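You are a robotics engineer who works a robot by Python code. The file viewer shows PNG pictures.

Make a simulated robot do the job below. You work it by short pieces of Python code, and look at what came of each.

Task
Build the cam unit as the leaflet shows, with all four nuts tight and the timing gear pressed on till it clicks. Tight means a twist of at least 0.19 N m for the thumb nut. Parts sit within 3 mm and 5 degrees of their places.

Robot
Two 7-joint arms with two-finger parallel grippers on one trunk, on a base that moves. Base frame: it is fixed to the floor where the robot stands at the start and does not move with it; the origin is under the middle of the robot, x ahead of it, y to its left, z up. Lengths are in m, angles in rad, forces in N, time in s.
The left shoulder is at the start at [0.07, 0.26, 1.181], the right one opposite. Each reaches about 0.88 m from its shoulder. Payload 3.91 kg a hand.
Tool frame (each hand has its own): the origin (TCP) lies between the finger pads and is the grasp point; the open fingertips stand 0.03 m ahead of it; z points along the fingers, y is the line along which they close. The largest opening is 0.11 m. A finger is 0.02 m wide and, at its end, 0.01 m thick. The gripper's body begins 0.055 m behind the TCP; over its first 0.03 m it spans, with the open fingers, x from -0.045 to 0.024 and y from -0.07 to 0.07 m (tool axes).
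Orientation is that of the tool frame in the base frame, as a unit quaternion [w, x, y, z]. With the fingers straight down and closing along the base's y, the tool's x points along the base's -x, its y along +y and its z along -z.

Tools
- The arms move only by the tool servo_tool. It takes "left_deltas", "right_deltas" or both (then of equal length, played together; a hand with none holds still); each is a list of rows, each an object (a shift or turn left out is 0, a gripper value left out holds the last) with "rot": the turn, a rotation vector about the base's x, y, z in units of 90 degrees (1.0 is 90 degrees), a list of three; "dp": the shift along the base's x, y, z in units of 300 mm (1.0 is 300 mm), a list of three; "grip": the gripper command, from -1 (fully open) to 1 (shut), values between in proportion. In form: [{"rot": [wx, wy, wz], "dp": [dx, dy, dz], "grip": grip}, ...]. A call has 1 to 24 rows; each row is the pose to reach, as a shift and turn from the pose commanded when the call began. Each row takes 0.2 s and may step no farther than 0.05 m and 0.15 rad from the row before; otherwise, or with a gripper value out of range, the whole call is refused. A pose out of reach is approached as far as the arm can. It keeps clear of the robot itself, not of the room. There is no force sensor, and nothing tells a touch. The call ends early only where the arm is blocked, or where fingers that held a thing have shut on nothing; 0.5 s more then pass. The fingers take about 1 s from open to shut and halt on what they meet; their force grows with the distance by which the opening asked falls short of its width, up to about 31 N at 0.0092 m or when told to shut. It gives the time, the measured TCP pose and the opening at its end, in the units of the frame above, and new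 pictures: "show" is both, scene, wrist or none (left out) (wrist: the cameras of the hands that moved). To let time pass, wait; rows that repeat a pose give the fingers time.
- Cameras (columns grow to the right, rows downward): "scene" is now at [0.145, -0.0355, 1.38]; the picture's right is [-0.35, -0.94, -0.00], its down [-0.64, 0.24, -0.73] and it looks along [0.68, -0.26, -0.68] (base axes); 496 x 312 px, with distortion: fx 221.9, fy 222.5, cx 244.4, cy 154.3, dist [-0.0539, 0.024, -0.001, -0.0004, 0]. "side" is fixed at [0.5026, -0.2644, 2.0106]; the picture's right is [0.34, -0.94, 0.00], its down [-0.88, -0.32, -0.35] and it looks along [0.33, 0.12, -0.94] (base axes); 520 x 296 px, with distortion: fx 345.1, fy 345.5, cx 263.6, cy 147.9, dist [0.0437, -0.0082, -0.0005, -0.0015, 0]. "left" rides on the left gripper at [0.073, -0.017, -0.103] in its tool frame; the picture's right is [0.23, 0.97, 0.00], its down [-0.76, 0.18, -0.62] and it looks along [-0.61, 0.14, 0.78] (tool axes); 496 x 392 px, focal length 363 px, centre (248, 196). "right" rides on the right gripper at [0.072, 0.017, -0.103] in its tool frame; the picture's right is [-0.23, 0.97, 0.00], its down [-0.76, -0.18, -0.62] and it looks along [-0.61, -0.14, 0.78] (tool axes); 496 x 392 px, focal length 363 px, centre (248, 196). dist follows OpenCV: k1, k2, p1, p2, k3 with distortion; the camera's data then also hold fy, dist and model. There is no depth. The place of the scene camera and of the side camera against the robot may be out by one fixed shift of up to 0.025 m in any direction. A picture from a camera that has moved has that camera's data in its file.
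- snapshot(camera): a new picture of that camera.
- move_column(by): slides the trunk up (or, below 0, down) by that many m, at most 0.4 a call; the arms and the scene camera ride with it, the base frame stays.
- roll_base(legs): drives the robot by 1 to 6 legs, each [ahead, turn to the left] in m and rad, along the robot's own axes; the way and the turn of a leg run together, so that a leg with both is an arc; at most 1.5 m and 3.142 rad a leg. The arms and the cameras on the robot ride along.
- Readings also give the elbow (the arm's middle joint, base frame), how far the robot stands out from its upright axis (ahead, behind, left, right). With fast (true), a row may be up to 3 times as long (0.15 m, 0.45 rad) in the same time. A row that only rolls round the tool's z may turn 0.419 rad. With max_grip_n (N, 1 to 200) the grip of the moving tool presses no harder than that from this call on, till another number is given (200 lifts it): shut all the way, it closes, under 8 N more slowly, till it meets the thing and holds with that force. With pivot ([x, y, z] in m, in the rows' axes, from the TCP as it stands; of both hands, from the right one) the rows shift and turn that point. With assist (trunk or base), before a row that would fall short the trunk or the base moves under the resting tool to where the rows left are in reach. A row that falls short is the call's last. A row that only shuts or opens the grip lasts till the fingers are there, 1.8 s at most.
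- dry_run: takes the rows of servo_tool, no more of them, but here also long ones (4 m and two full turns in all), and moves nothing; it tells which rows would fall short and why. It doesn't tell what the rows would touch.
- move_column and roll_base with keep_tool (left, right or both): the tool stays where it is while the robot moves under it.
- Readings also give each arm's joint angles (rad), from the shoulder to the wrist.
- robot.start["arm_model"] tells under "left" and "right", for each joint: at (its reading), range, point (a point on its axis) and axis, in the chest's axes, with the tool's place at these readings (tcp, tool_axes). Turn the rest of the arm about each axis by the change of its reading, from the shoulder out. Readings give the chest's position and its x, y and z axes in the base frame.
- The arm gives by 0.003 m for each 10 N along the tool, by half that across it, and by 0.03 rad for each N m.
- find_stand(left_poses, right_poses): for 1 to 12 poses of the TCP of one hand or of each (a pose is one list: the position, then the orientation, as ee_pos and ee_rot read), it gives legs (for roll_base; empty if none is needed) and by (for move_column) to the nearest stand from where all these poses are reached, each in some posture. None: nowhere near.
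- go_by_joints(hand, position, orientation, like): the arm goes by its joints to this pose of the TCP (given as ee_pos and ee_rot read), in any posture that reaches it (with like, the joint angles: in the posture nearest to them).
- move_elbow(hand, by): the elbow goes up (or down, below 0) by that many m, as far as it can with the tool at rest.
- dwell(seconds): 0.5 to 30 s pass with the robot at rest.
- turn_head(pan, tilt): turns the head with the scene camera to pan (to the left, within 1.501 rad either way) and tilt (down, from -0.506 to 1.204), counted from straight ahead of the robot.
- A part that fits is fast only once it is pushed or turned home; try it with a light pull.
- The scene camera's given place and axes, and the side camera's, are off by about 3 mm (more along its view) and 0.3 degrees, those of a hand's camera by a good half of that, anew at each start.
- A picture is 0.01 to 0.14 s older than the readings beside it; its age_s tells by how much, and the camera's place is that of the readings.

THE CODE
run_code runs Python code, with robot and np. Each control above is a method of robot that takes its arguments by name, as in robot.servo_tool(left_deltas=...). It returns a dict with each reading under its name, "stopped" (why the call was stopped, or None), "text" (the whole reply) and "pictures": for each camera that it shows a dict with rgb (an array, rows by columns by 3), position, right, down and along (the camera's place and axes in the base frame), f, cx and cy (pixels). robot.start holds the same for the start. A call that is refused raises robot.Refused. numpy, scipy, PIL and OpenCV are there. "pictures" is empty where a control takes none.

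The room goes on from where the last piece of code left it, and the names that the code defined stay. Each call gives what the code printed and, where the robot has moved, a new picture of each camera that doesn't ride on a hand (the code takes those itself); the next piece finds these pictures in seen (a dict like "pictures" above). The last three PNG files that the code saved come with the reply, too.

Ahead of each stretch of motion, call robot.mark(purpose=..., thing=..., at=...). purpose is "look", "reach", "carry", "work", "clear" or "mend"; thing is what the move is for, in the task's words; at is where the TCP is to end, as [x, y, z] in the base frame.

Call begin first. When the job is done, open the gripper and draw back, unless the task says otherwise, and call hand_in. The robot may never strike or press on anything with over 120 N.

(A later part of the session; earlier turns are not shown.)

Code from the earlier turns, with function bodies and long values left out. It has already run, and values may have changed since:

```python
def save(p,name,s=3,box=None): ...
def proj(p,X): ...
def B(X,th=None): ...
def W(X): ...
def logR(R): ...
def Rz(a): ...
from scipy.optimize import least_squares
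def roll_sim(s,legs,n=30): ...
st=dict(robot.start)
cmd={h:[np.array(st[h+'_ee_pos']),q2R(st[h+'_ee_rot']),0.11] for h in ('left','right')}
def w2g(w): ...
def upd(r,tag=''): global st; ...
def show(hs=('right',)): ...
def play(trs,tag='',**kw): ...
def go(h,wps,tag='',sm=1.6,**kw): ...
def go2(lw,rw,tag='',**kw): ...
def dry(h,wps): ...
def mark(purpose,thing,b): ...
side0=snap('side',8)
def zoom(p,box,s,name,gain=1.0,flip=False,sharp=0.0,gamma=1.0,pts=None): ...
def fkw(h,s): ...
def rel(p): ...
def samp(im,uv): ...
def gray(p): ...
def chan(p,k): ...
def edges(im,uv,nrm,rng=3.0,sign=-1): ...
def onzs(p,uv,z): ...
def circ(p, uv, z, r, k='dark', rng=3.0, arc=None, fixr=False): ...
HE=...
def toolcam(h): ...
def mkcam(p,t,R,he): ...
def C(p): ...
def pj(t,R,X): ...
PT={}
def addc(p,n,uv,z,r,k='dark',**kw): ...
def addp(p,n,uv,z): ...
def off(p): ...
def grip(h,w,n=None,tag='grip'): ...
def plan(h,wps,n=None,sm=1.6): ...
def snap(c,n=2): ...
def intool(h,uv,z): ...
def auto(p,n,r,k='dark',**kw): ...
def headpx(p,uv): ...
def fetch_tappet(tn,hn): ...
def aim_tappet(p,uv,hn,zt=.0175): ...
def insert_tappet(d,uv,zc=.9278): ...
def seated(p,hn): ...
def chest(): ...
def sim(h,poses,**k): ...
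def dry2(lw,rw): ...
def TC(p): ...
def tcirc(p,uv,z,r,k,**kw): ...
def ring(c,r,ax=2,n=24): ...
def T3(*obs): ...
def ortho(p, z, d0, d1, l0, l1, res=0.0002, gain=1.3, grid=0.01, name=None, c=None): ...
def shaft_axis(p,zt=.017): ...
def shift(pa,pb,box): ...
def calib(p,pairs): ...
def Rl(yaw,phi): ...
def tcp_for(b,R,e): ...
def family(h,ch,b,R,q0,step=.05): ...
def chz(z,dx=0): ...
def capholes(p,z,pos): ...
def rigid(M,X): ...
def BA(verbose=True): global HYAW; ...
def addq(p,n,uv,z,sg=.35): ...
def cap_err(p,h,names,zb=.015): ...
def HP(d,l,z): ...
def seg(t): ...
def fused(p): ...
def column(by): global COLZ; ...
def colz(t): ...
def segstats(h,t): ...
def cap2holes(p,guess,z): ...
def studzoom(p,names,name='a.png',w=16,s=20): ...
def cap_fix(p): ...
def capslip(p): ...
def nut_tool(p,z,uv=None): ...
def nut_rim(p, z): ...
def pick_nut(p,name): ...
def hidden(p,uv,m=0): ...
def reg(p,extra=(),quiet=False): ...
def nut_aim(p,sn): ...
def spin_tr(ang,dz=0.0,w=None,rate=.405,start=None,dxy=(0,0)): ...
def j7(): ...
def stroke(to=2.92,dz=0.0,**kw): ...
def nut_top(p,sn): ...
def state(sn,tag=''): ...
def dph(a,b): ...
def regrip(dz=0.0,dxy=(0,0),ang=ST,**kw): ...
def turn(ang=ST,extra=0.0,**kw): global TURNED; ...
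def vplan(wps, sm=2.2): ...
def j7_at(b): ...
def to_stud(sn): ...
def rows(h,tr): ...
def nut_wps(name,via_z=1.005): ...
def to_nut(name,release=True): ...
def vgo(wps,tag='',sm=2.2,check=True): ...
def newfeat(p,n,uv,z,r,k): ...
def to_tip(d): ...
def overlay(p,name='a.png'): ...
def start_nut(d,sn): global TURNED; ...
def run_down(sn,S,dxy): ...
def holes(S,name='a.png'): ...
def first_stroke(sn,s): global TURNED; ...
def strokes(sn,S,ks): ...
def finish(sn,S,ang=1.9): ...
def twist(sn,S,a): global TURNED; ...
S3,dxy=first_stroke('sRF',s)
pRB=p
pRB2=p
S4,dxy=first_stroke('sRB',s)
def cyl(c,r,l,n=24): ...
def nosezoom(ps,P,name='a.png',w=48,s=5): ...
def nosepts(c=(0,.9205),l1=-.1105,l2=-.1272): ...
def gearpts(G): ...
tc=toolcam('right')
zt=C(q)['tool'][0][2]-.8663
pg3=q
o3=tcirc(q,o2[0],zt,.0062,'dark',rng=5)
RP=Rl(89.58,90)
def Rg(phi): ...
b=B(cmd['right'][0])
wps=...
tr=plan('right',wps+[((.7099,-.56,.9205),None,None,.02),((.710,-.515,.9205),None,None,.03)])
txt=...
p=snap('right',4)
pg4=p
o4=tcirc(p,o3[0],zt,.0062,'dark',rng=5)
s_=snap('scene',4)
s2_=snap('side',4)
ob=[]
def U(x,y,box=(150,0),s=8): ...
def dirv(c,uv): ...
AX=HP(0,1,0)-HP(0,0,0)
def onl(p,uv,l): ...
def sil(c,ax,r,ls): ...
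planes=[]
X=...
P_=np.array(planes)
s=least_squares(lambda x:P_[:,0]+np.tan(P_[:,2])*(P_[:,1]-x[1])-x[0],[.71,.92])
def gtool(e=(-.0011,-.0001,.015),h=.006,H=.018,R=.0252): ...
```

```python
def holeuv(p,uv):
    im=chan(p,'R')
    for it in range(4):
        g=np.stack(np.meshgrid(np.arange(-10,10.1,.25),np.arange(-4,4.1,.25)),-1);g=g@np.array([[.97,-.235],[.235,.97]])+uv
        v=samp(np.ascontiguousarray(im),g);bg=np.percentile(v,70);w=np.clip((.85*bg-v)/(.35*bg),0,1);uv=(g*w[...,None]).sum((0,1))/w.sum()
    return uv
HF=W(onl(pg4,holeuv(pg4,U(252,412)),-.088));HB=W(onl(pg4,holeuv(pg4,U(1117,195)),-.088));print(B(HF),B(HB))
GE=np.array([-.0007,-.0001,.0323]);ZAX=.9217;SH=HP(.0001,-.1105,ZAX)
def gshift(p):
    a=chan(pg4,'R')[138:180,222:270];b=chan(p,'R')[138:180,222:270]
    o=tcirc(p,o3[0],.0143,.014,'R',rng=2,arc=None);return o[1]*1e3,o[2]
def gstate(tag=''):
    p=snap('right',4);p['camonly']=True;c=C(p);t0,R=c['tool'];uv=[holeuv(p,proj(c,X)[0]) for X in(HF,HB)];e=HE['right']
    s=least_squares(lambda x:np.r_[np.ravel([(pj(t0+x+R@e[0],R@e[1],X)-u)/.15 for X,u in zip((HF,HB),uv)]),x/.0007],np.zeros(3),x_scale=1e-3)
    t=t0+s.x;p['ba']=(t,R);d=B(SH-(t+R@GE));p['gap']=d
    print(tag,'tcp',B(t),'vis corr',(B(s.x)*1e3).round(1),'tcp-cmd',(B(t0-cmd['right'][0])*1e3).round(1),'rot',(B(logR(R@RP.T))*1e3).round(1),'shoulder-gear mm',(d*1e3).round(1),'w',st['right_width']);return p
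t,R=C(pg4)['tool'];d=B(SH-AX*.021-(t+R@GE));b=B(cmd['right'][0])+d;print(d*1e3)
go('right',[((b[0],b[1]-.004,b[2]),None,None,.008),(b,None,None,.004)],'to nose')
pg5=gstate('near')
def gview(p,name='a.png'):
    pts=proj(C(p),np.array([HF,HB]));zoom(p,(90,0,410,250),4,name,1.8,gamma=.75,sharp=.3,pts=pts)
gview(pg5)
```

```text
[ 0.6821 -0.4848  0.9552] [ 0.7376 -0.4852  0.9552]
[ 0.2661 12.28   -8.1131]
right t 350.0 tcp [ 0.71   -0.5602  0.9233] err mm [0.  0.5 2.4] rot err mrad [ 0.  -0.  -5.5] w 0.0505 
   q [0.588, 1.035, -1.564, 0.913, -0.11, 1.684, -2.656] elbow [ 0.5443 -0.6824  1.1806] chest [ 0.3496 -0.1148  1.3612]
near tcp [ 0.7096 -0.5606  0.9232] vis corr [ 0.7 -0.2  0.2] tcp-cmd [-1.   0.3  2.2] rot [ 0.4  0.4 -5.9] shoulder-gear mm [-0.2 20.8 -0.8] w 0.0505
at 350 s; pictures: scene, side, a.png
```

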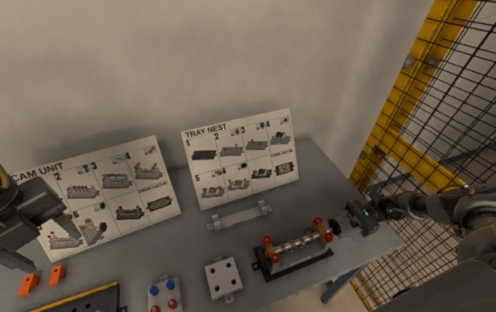

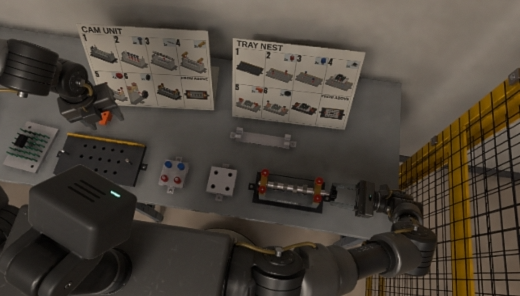

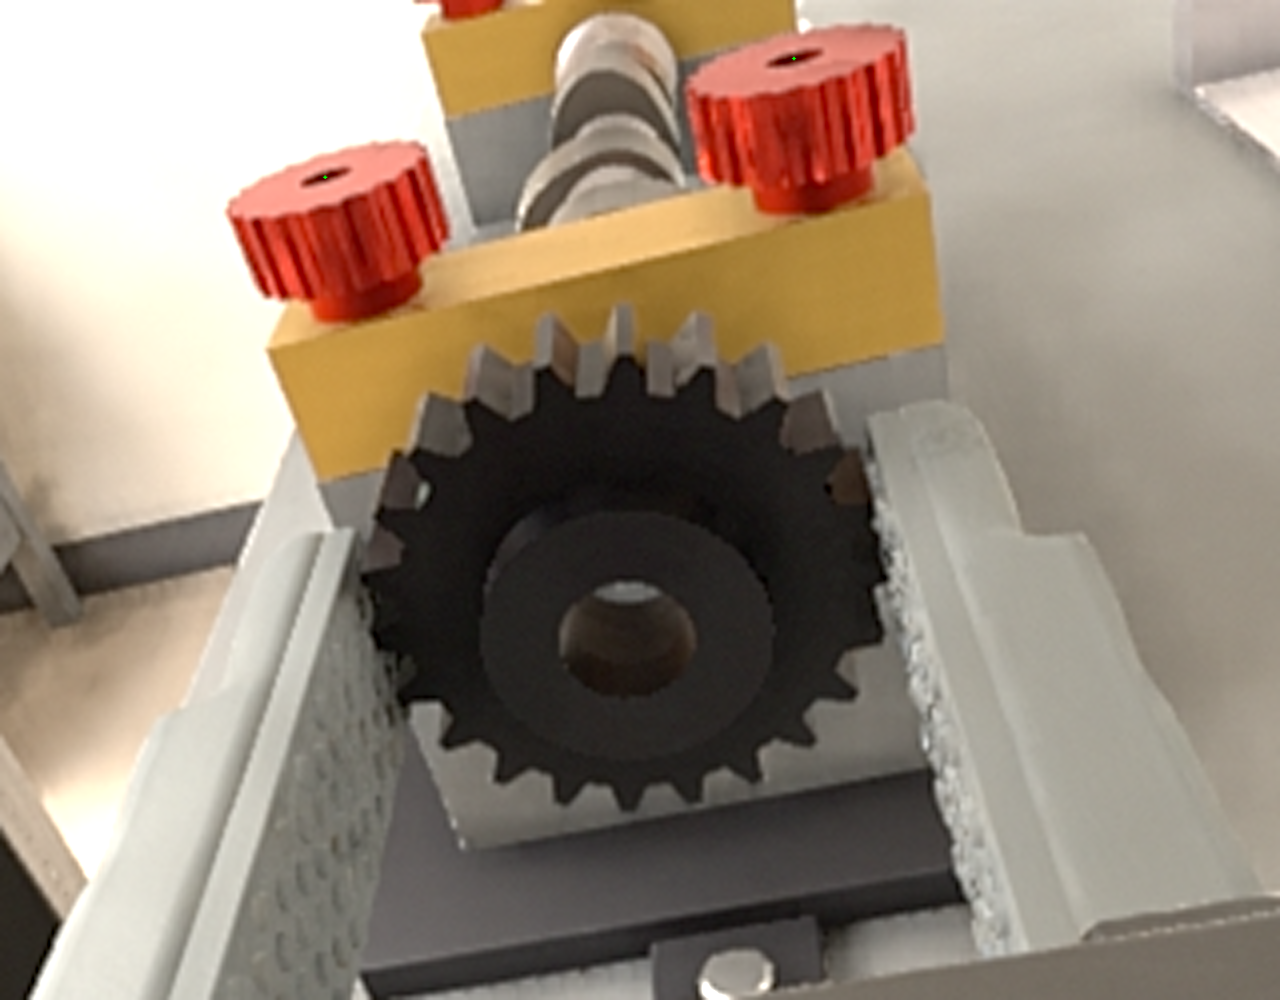

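```python
d=pg5['gap'];b=B(cmd['right'][0])+[d[0]-.0001,0,d[2]];ax=B(AX)
go('right',[(b+ax*.003,None,None,.003),(b+ax*.012,None,None,.003)],'!gear on',sm=1)
pg6=gstate('half');gview(pg6)
save(np.hstack([zoom(p_,(175,65,320,210),6,None,2.2,sharp=.5,gamma=.7,pts=proj(tc,gtool((-.0007,-.0001,.0143),R=.0257))) for p_ in (pg5,pg6)]),'b.png',1)
```

```text
right t 351.5 tcp [ 0.7085 -0.5484  0.9216] err mm [-1.3  0.3  1.6] rot err mrad [ 0.9 -1.1 -8.3] w 0.0505 
   q [0.579, 1.04, -1.553, 0.962, -0.108, 1.641, -2.655] elbow [ 0.5418 -0.6869  1.1811] chest [ 0.3495 -0.1148  1.3612]
half tcp [ 0.7091 -0.5487  0.922 ] vis corr [ 0.8 -0.6  0.2] tcp-cmd [-1.5  0.6  1.7] rot [ 1.3 -0.6 -6.7] shoulder-gear mm [0.4 8.9 0.4] w 0.0505
at 351 s; pictures: scene, side, a.png, b.png
```

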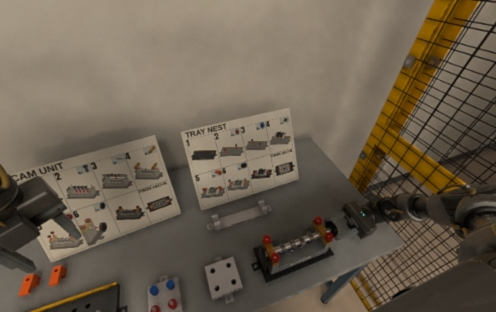

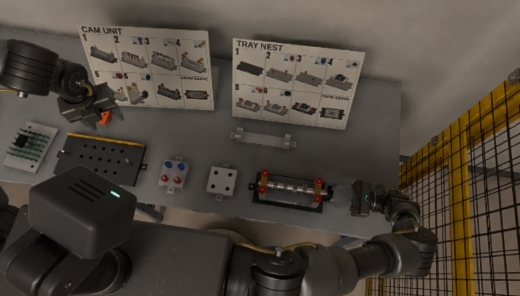

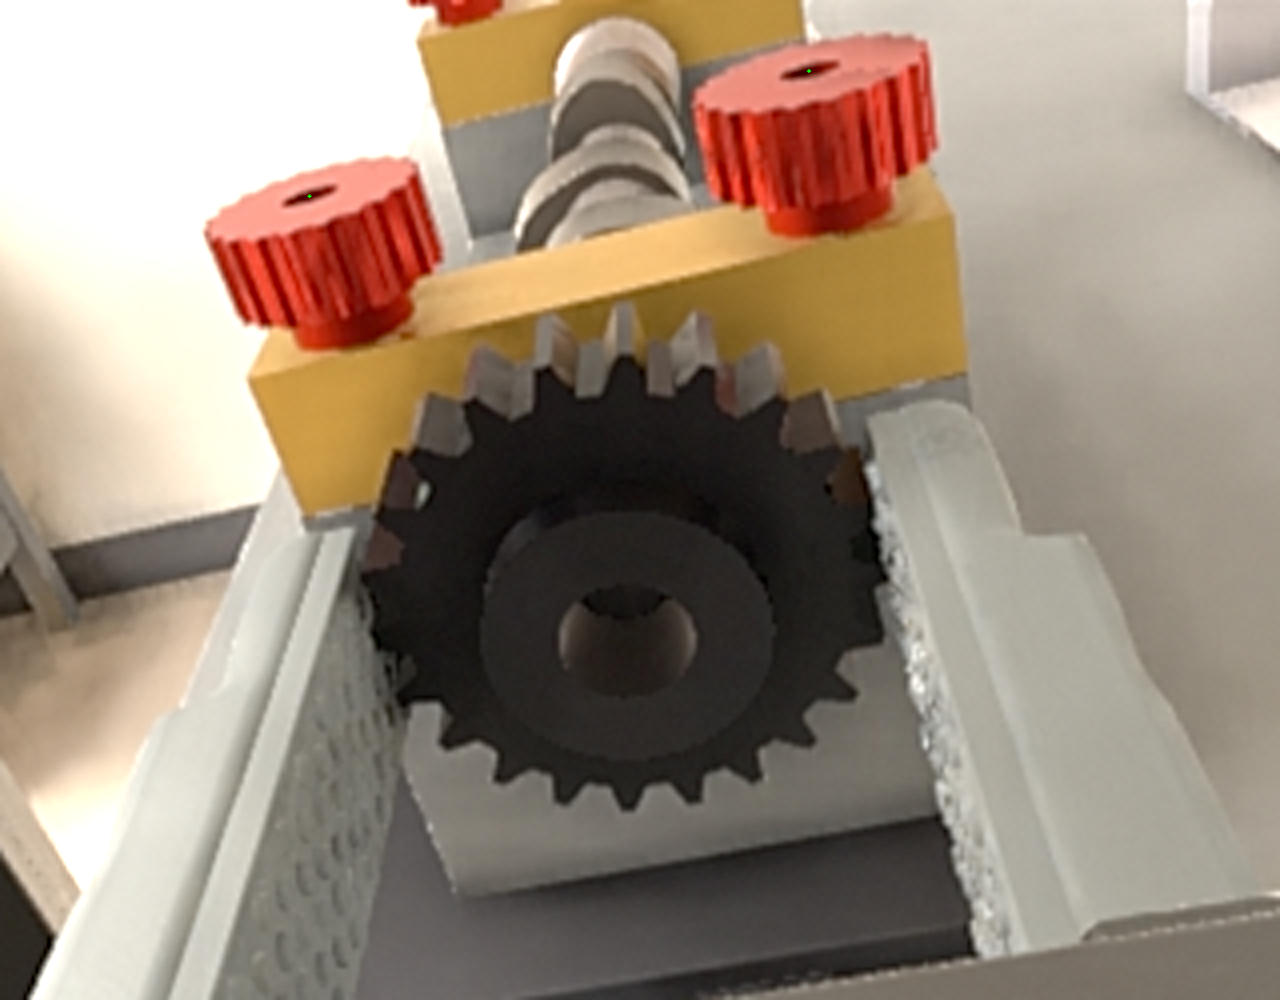

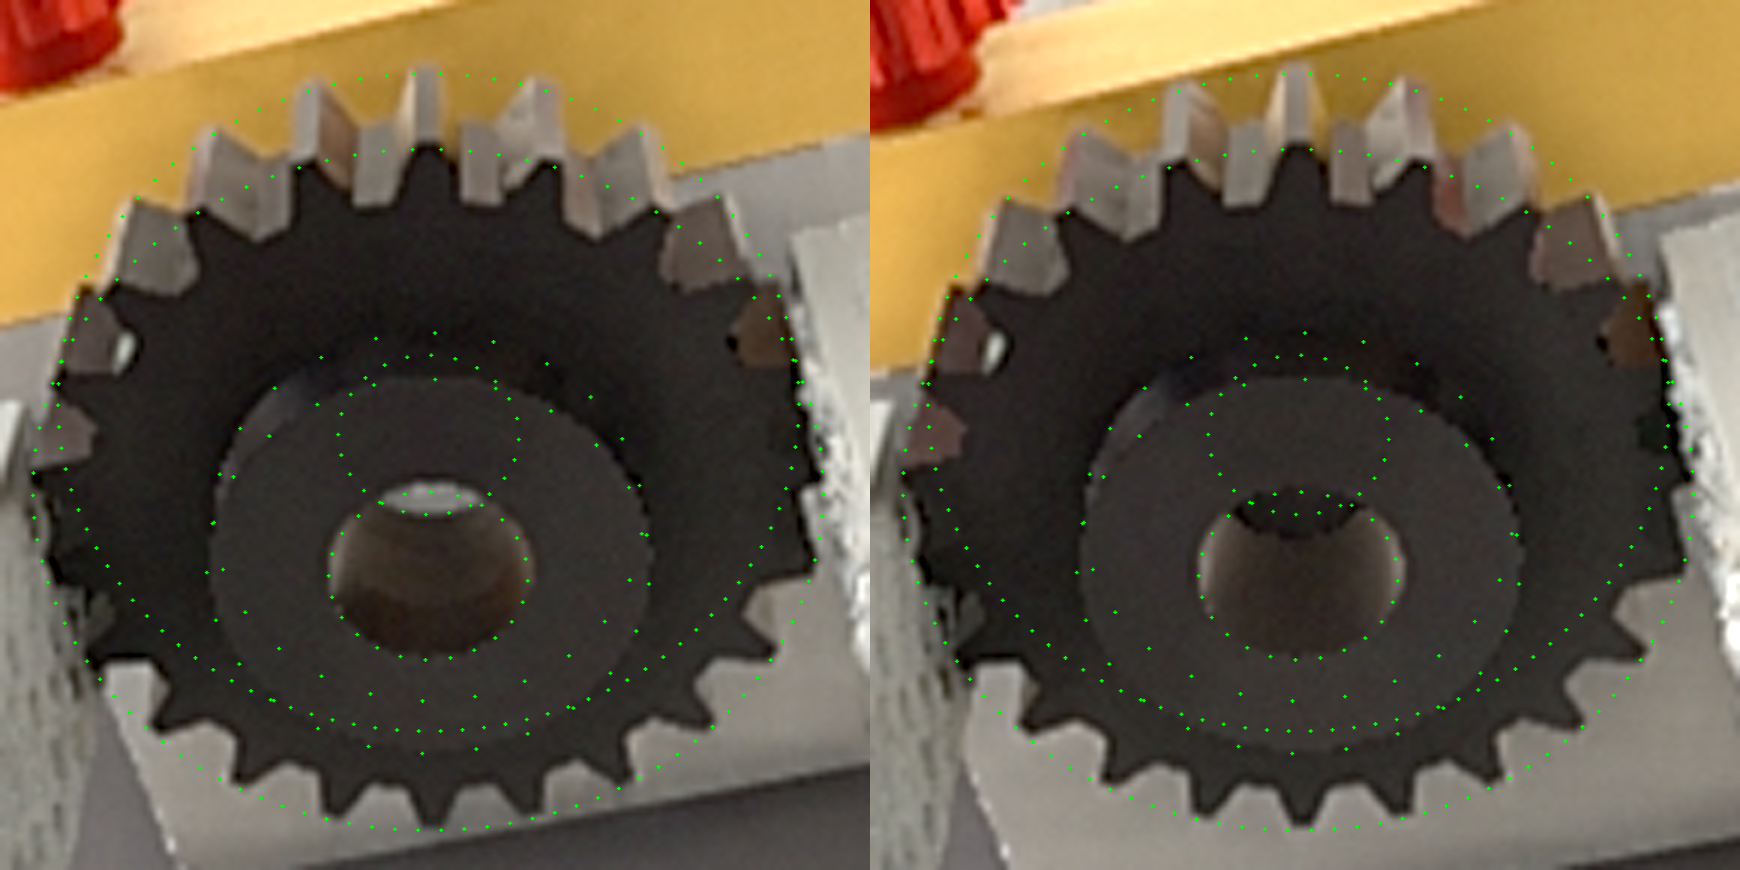

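```python
b=B(cmd['right'][0])+[.0002,0,.0002];BS=b+ax*.0089
mark('work','timing gear',BS)
go('right',[(b+ax*.015,None,None,.003)],'!press',sm=1)
pg7=gstate('press');gview(pg7)
def gcmp(ps,name='b.png'): save(np.hstack([zoom(p_,(175,65,320,210),6,None,2.2,sharp=.5,gamma=.7,pts=proj(tc,gtool((-.0007,-.0001,.0143),R=.0257)[24:-24])) for p_ in ps]),name,1)
gcmp((pg6,pg7))
```

```text
right t 352.9 tcp [ 0.7088 -0.5397  0.9225] err mm [-1.3 -5.9  2.3] rot err mrad [ 0.  -0.  -5.5] w 0.0505 
   q [0.579, 1.049, -1.548, 1.011, -0.106, 1.6, -2.651] elbow [ 0.5385 -0.6867  1.1802] chest [ 0.3497 -0.1162  1.3621]
press tcp [ 0.7091 -0.5395  0.9224] vis corr [ 0.6 -0.9 -0. ] tcp-cmd [-1.6 -4.9  2.2] rot [ 0.8 -0.6 -5.3] shoulder-gear mm [ 0.4 -0.3 -0. ] w 0.0505
at 353 s; pictures: scene, side, a.png, b.png
```

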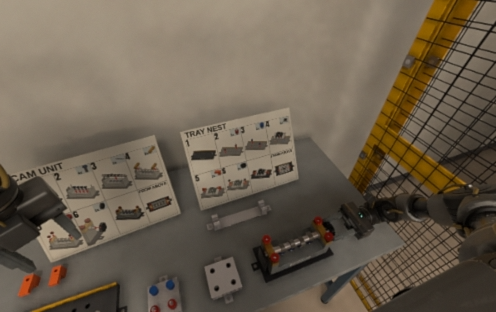

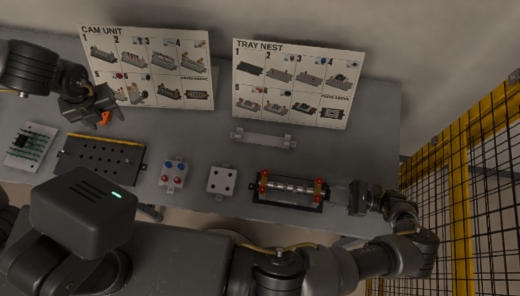

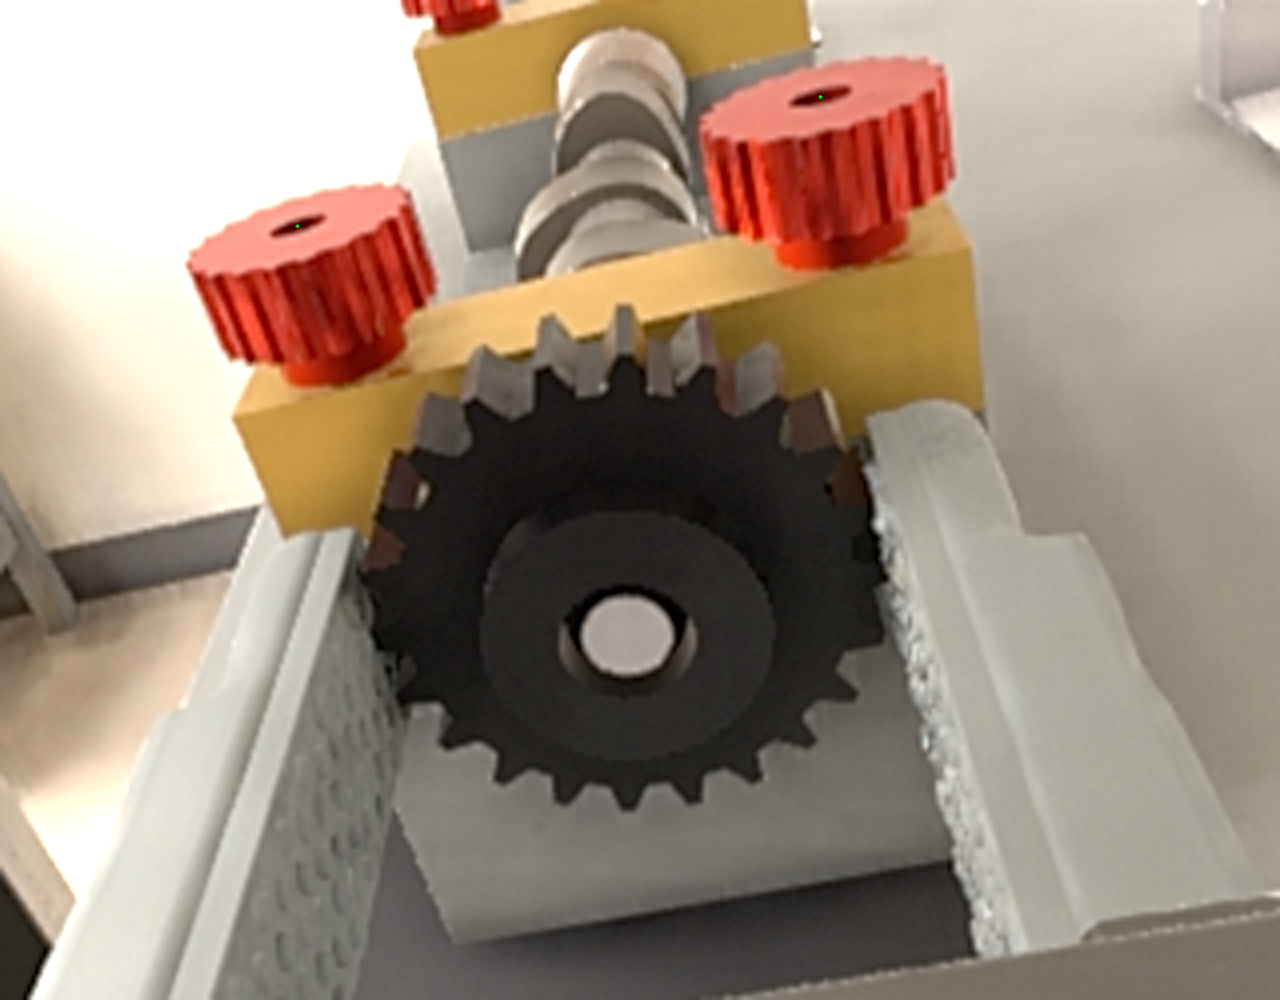

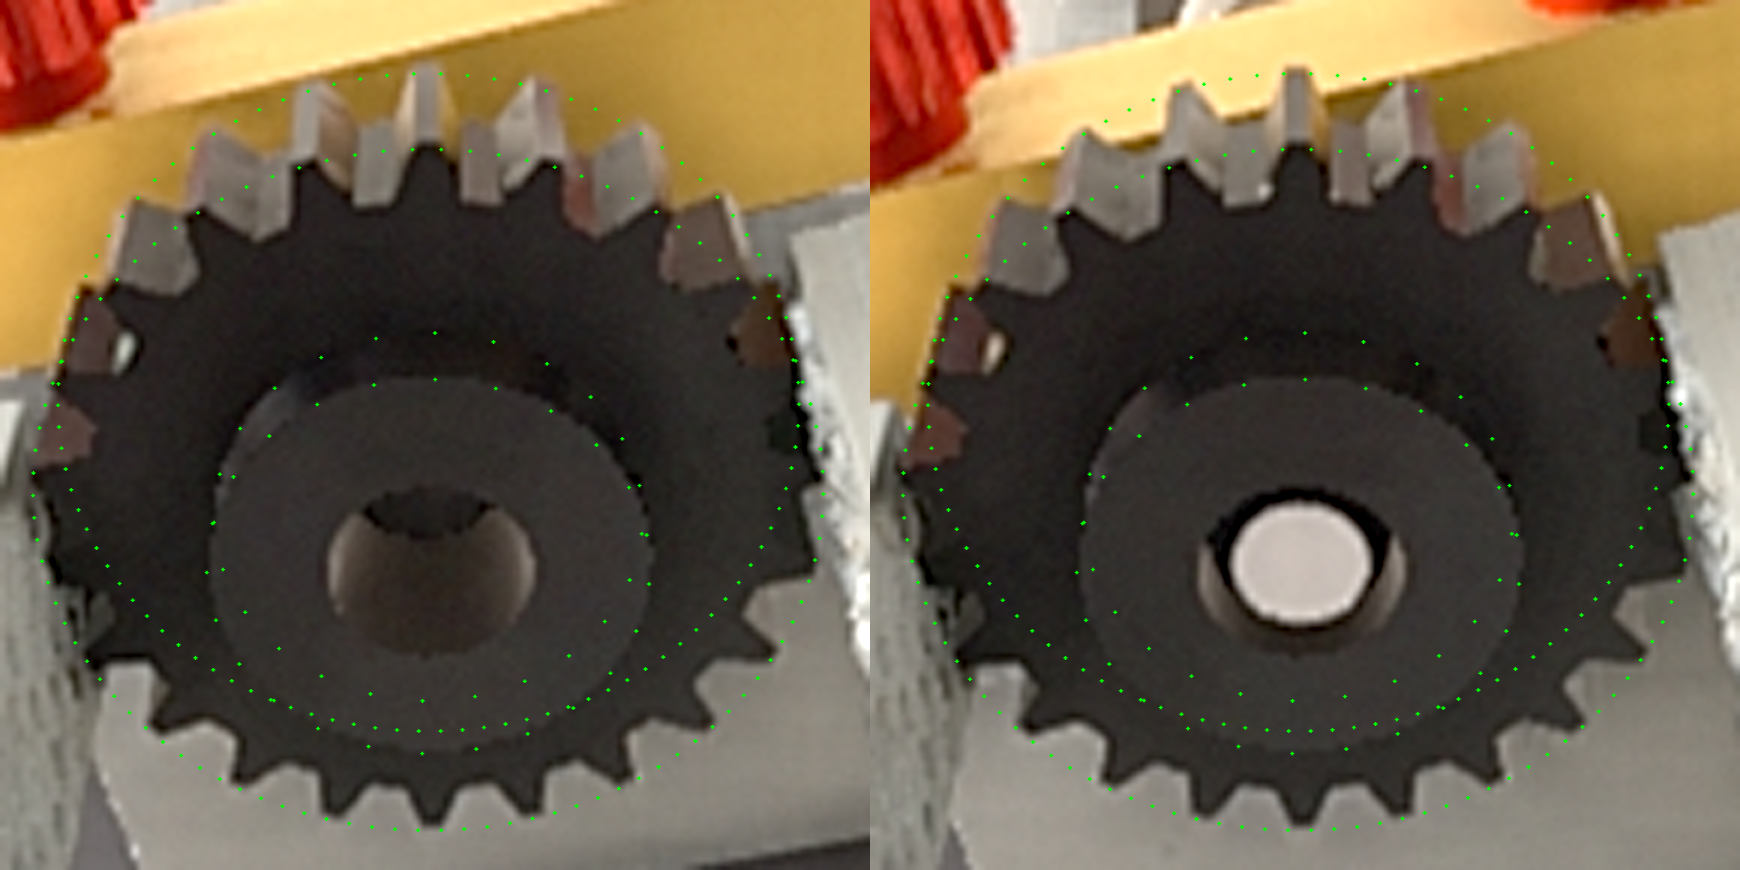

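```python
go('right',[(BS+ax*.011,None,None,.002)],'!press',sm=1)
pg8=gstate('press2');gview(pg8);gcmp((pg7,pg8))
for p_ in (pg7,pg8): print(tcirc(p_,(246.5,158.5),.0153,.0045,'R',rng=3))
```

```text
right t 353.8 tcp [ 0.7088 -0.5397  0.9225] err mm [ -1.3 -10.8   2.3] rot err mrad [ 2.7 -3.3 -4.4] w 0.0505 
   q [0.579, 1.052, -1.548, 1.018, -0.105, 1.593, -2.648] elbow [ 0.5401 -0.6872  1.182 ] chest [ 0.3495 -0.1179  1.3613]
press2 tcp [ 0.7091 -0.5394  0.9224] vis corr [ 0.7 -1.3  0.1] tcp-cmd [-1.7 -9.3  2.1] rot [ 1.2 -1.2 -5.4] shoulder-gear mm [ 0.3 -0.4 -0. ] w 0.0505
(array([246.3412, 158.598 ]), array([-0.0004,  0.0002,  0.0153]), np.float64(0.00437), 3e-05)
(array([246.3502, 158.584 ]), array([-0.0004,  0.0002,  0.0153]), np.float64(0.00436), 3e-05)
at 354 s; pictures: scene, side, a.png, b.png
```

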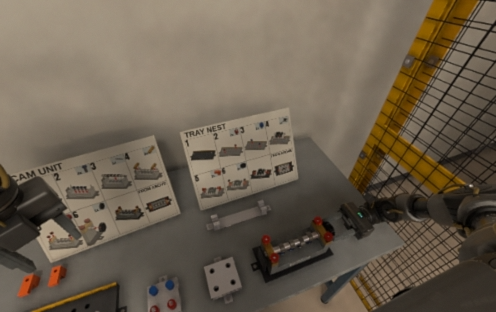

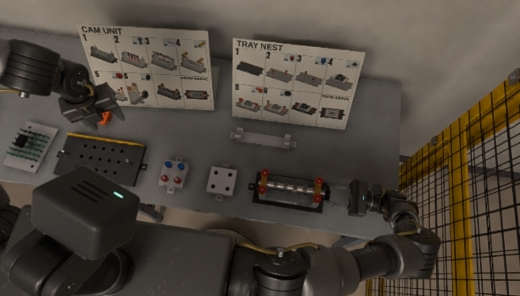

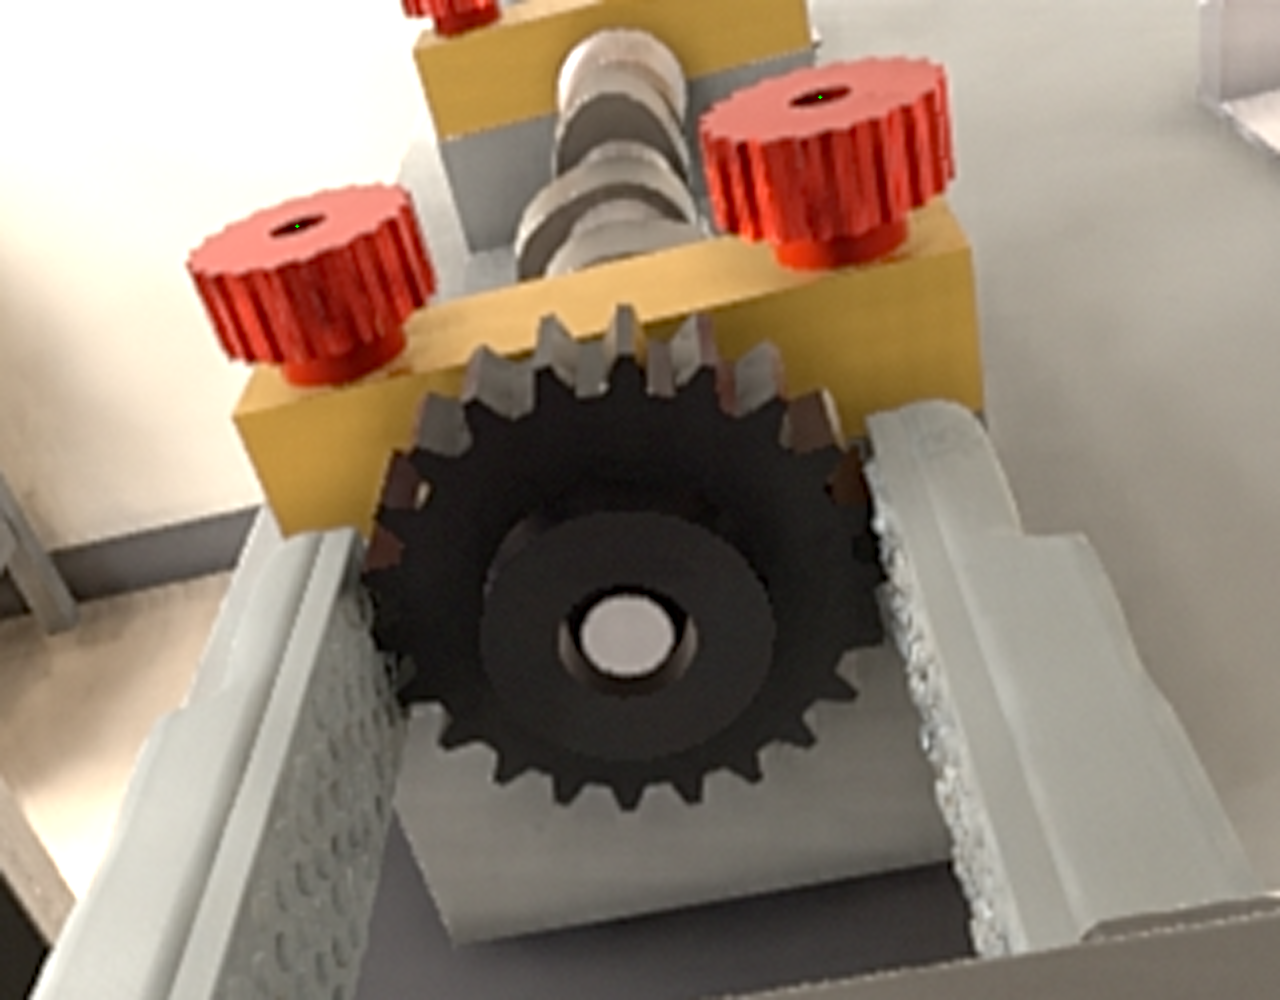

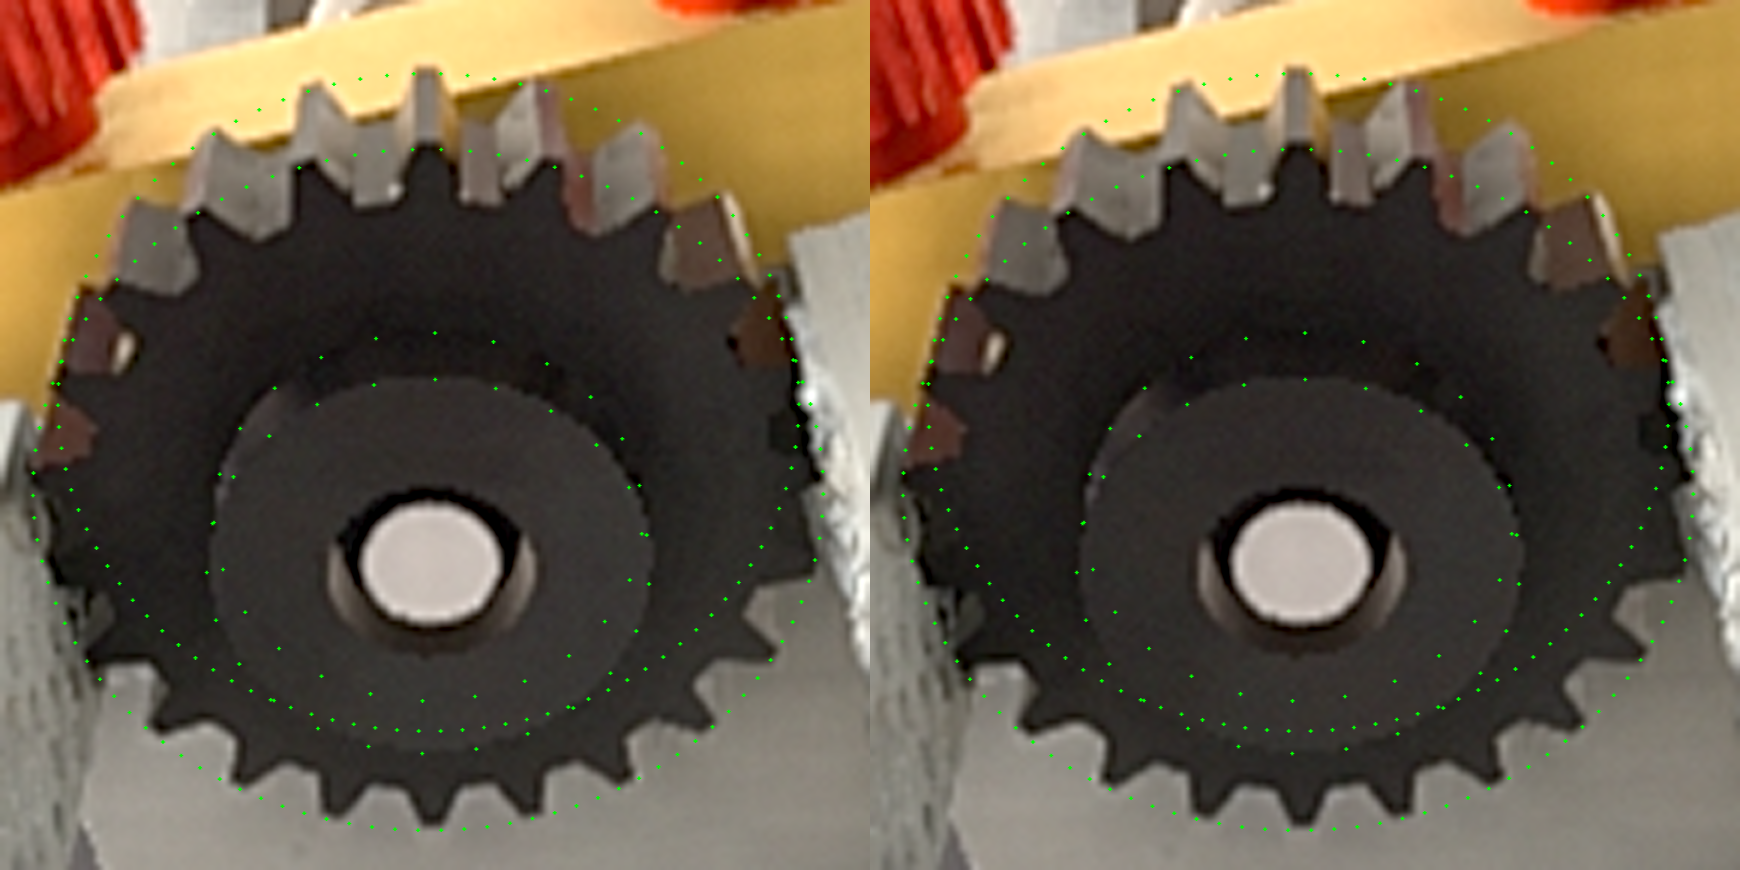

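```python
go('right',[(BS-ax*.0025,None,None,.004)],'!pull',sm=1)
pg9=gstate('pull');gcmp((pg8,pg9))
print(tcirc(pg9,(246.5,158.5),.0153,.0045,'R',rng=4))
```

```text
right t 355.2 tcp [ 0.7091 -0.5399  0.9219] err mm [-0.9  2.4  1.7] rot err mrad [ 1.1  0.9 -2.4] w 0.0505 
   q [0.578, 1.045, -1.55, 0.995, -0.098, 1.613, -2.644] elbow [ 0.5415 -0.6862  1.182 ] chest [ 0.3496 -0.1128  1.3613]
pull tcp [ 0.7095 -0.5405  0.9224] vis corr [ 0.7 -0.1  0.4] tcp-cmd [-1.2  1.9  1.8] rot [ 0.9  0.4 -3.1] shoulder-gear mm [ 0.1  0.7 -0.1] w 0.0505
(array([246.2955, 158.5591]), array([-0.0003,  0.0001,  0.0153]), np.float64(0.00437), 3e-05)
at 355 s; pictures: scene, side, b.png
```

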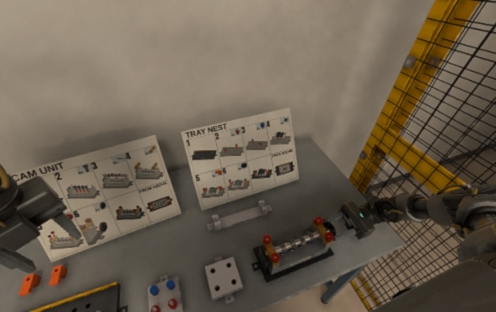

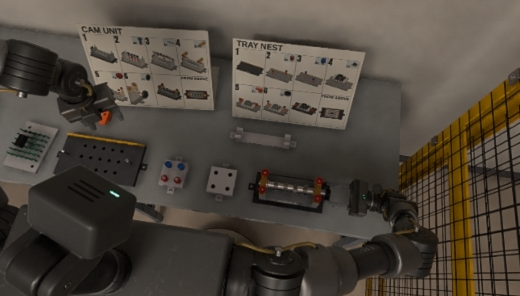

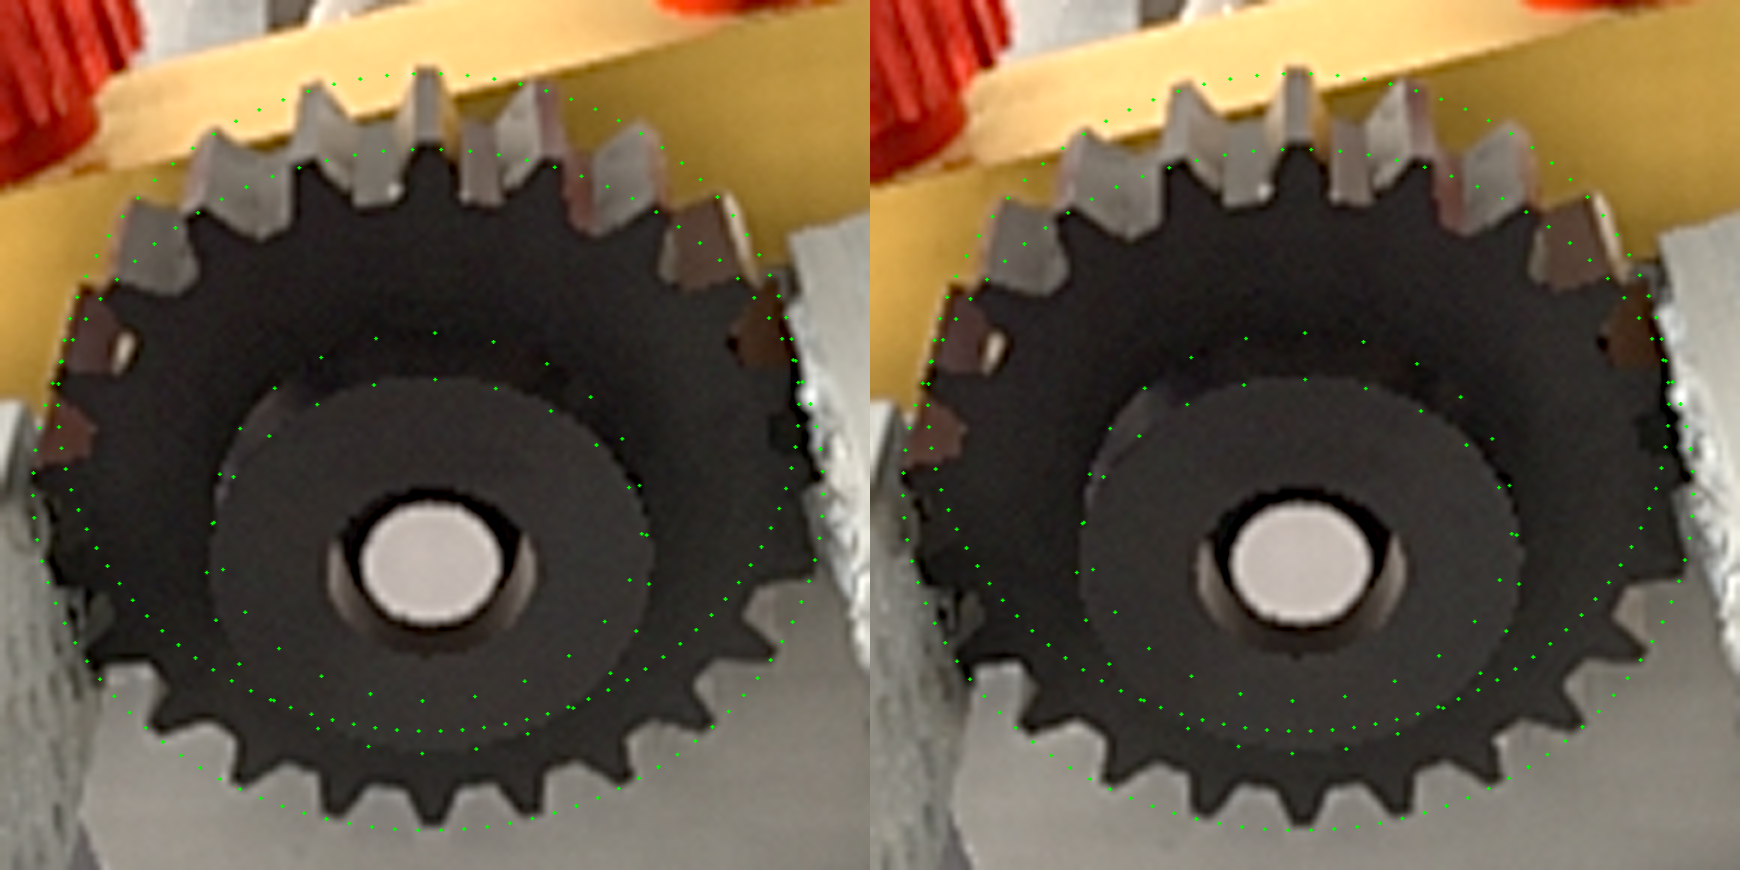

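```python
b=B(cmd['right'][0])
wps=[((b[0],-.565,b[2]+.003),None,.072,.012),((.705,-.585,.98),Rl(89.58,78),None,.025),((.70,-.59,1.05),Rl(89.58,68),None,.025)]
dry('right',wps)
mark('clear','timing gear',(.70,-.59,1.05));grip('right',.072)
go('right',wps,'clear',sm=2)
pf=snap('right',4);zoom(pf,(0,0,496,290),3,'a.png',1.5,gamma=.8,sharp=.3)
s_=snap('scene',6);zoom(s_,(235,195,365,295),10,'b.png',1.8,sharp=.7)
s2_=snap('side',6);save(np.vstack([zoom(x,(0,0,520,296),3,None,1.5) for x in (side0,s2_)]),'c.png',1)
```

```text
right 11 rows: every row is in reach
right t 355.7 tcp [ 0.7109 -0.5427  0.9214] err mm [ 0.9 -0.4  1.2] rot err mrad [ 0.  -0.  -5.5] w 0.0714 
   q [0.579, 1.044, -1.553, 0.988, -0.098, 1.618, -2.642] elbow [ 0.5426 -0.684   1.1795] chest [ 0.3493 -0.1143  1.3608]
right t 358.1 tcp [ 0.6992 -0.5919  1.0511] err mm [-0.8 -1.9  1.1] rot err mrad [-4.5 -3.3  0.8] w 0.0714 
   q [1.641, 1.442, -2.337, 1.522, -0.595, 1.208, -2.841] elbow [ 0.4951 -0.7461  1.3468] chest [ 0.349  -0.1139  1.3608]
at 358 s; pictures: scene, side, a.png, b.png, c.png
```

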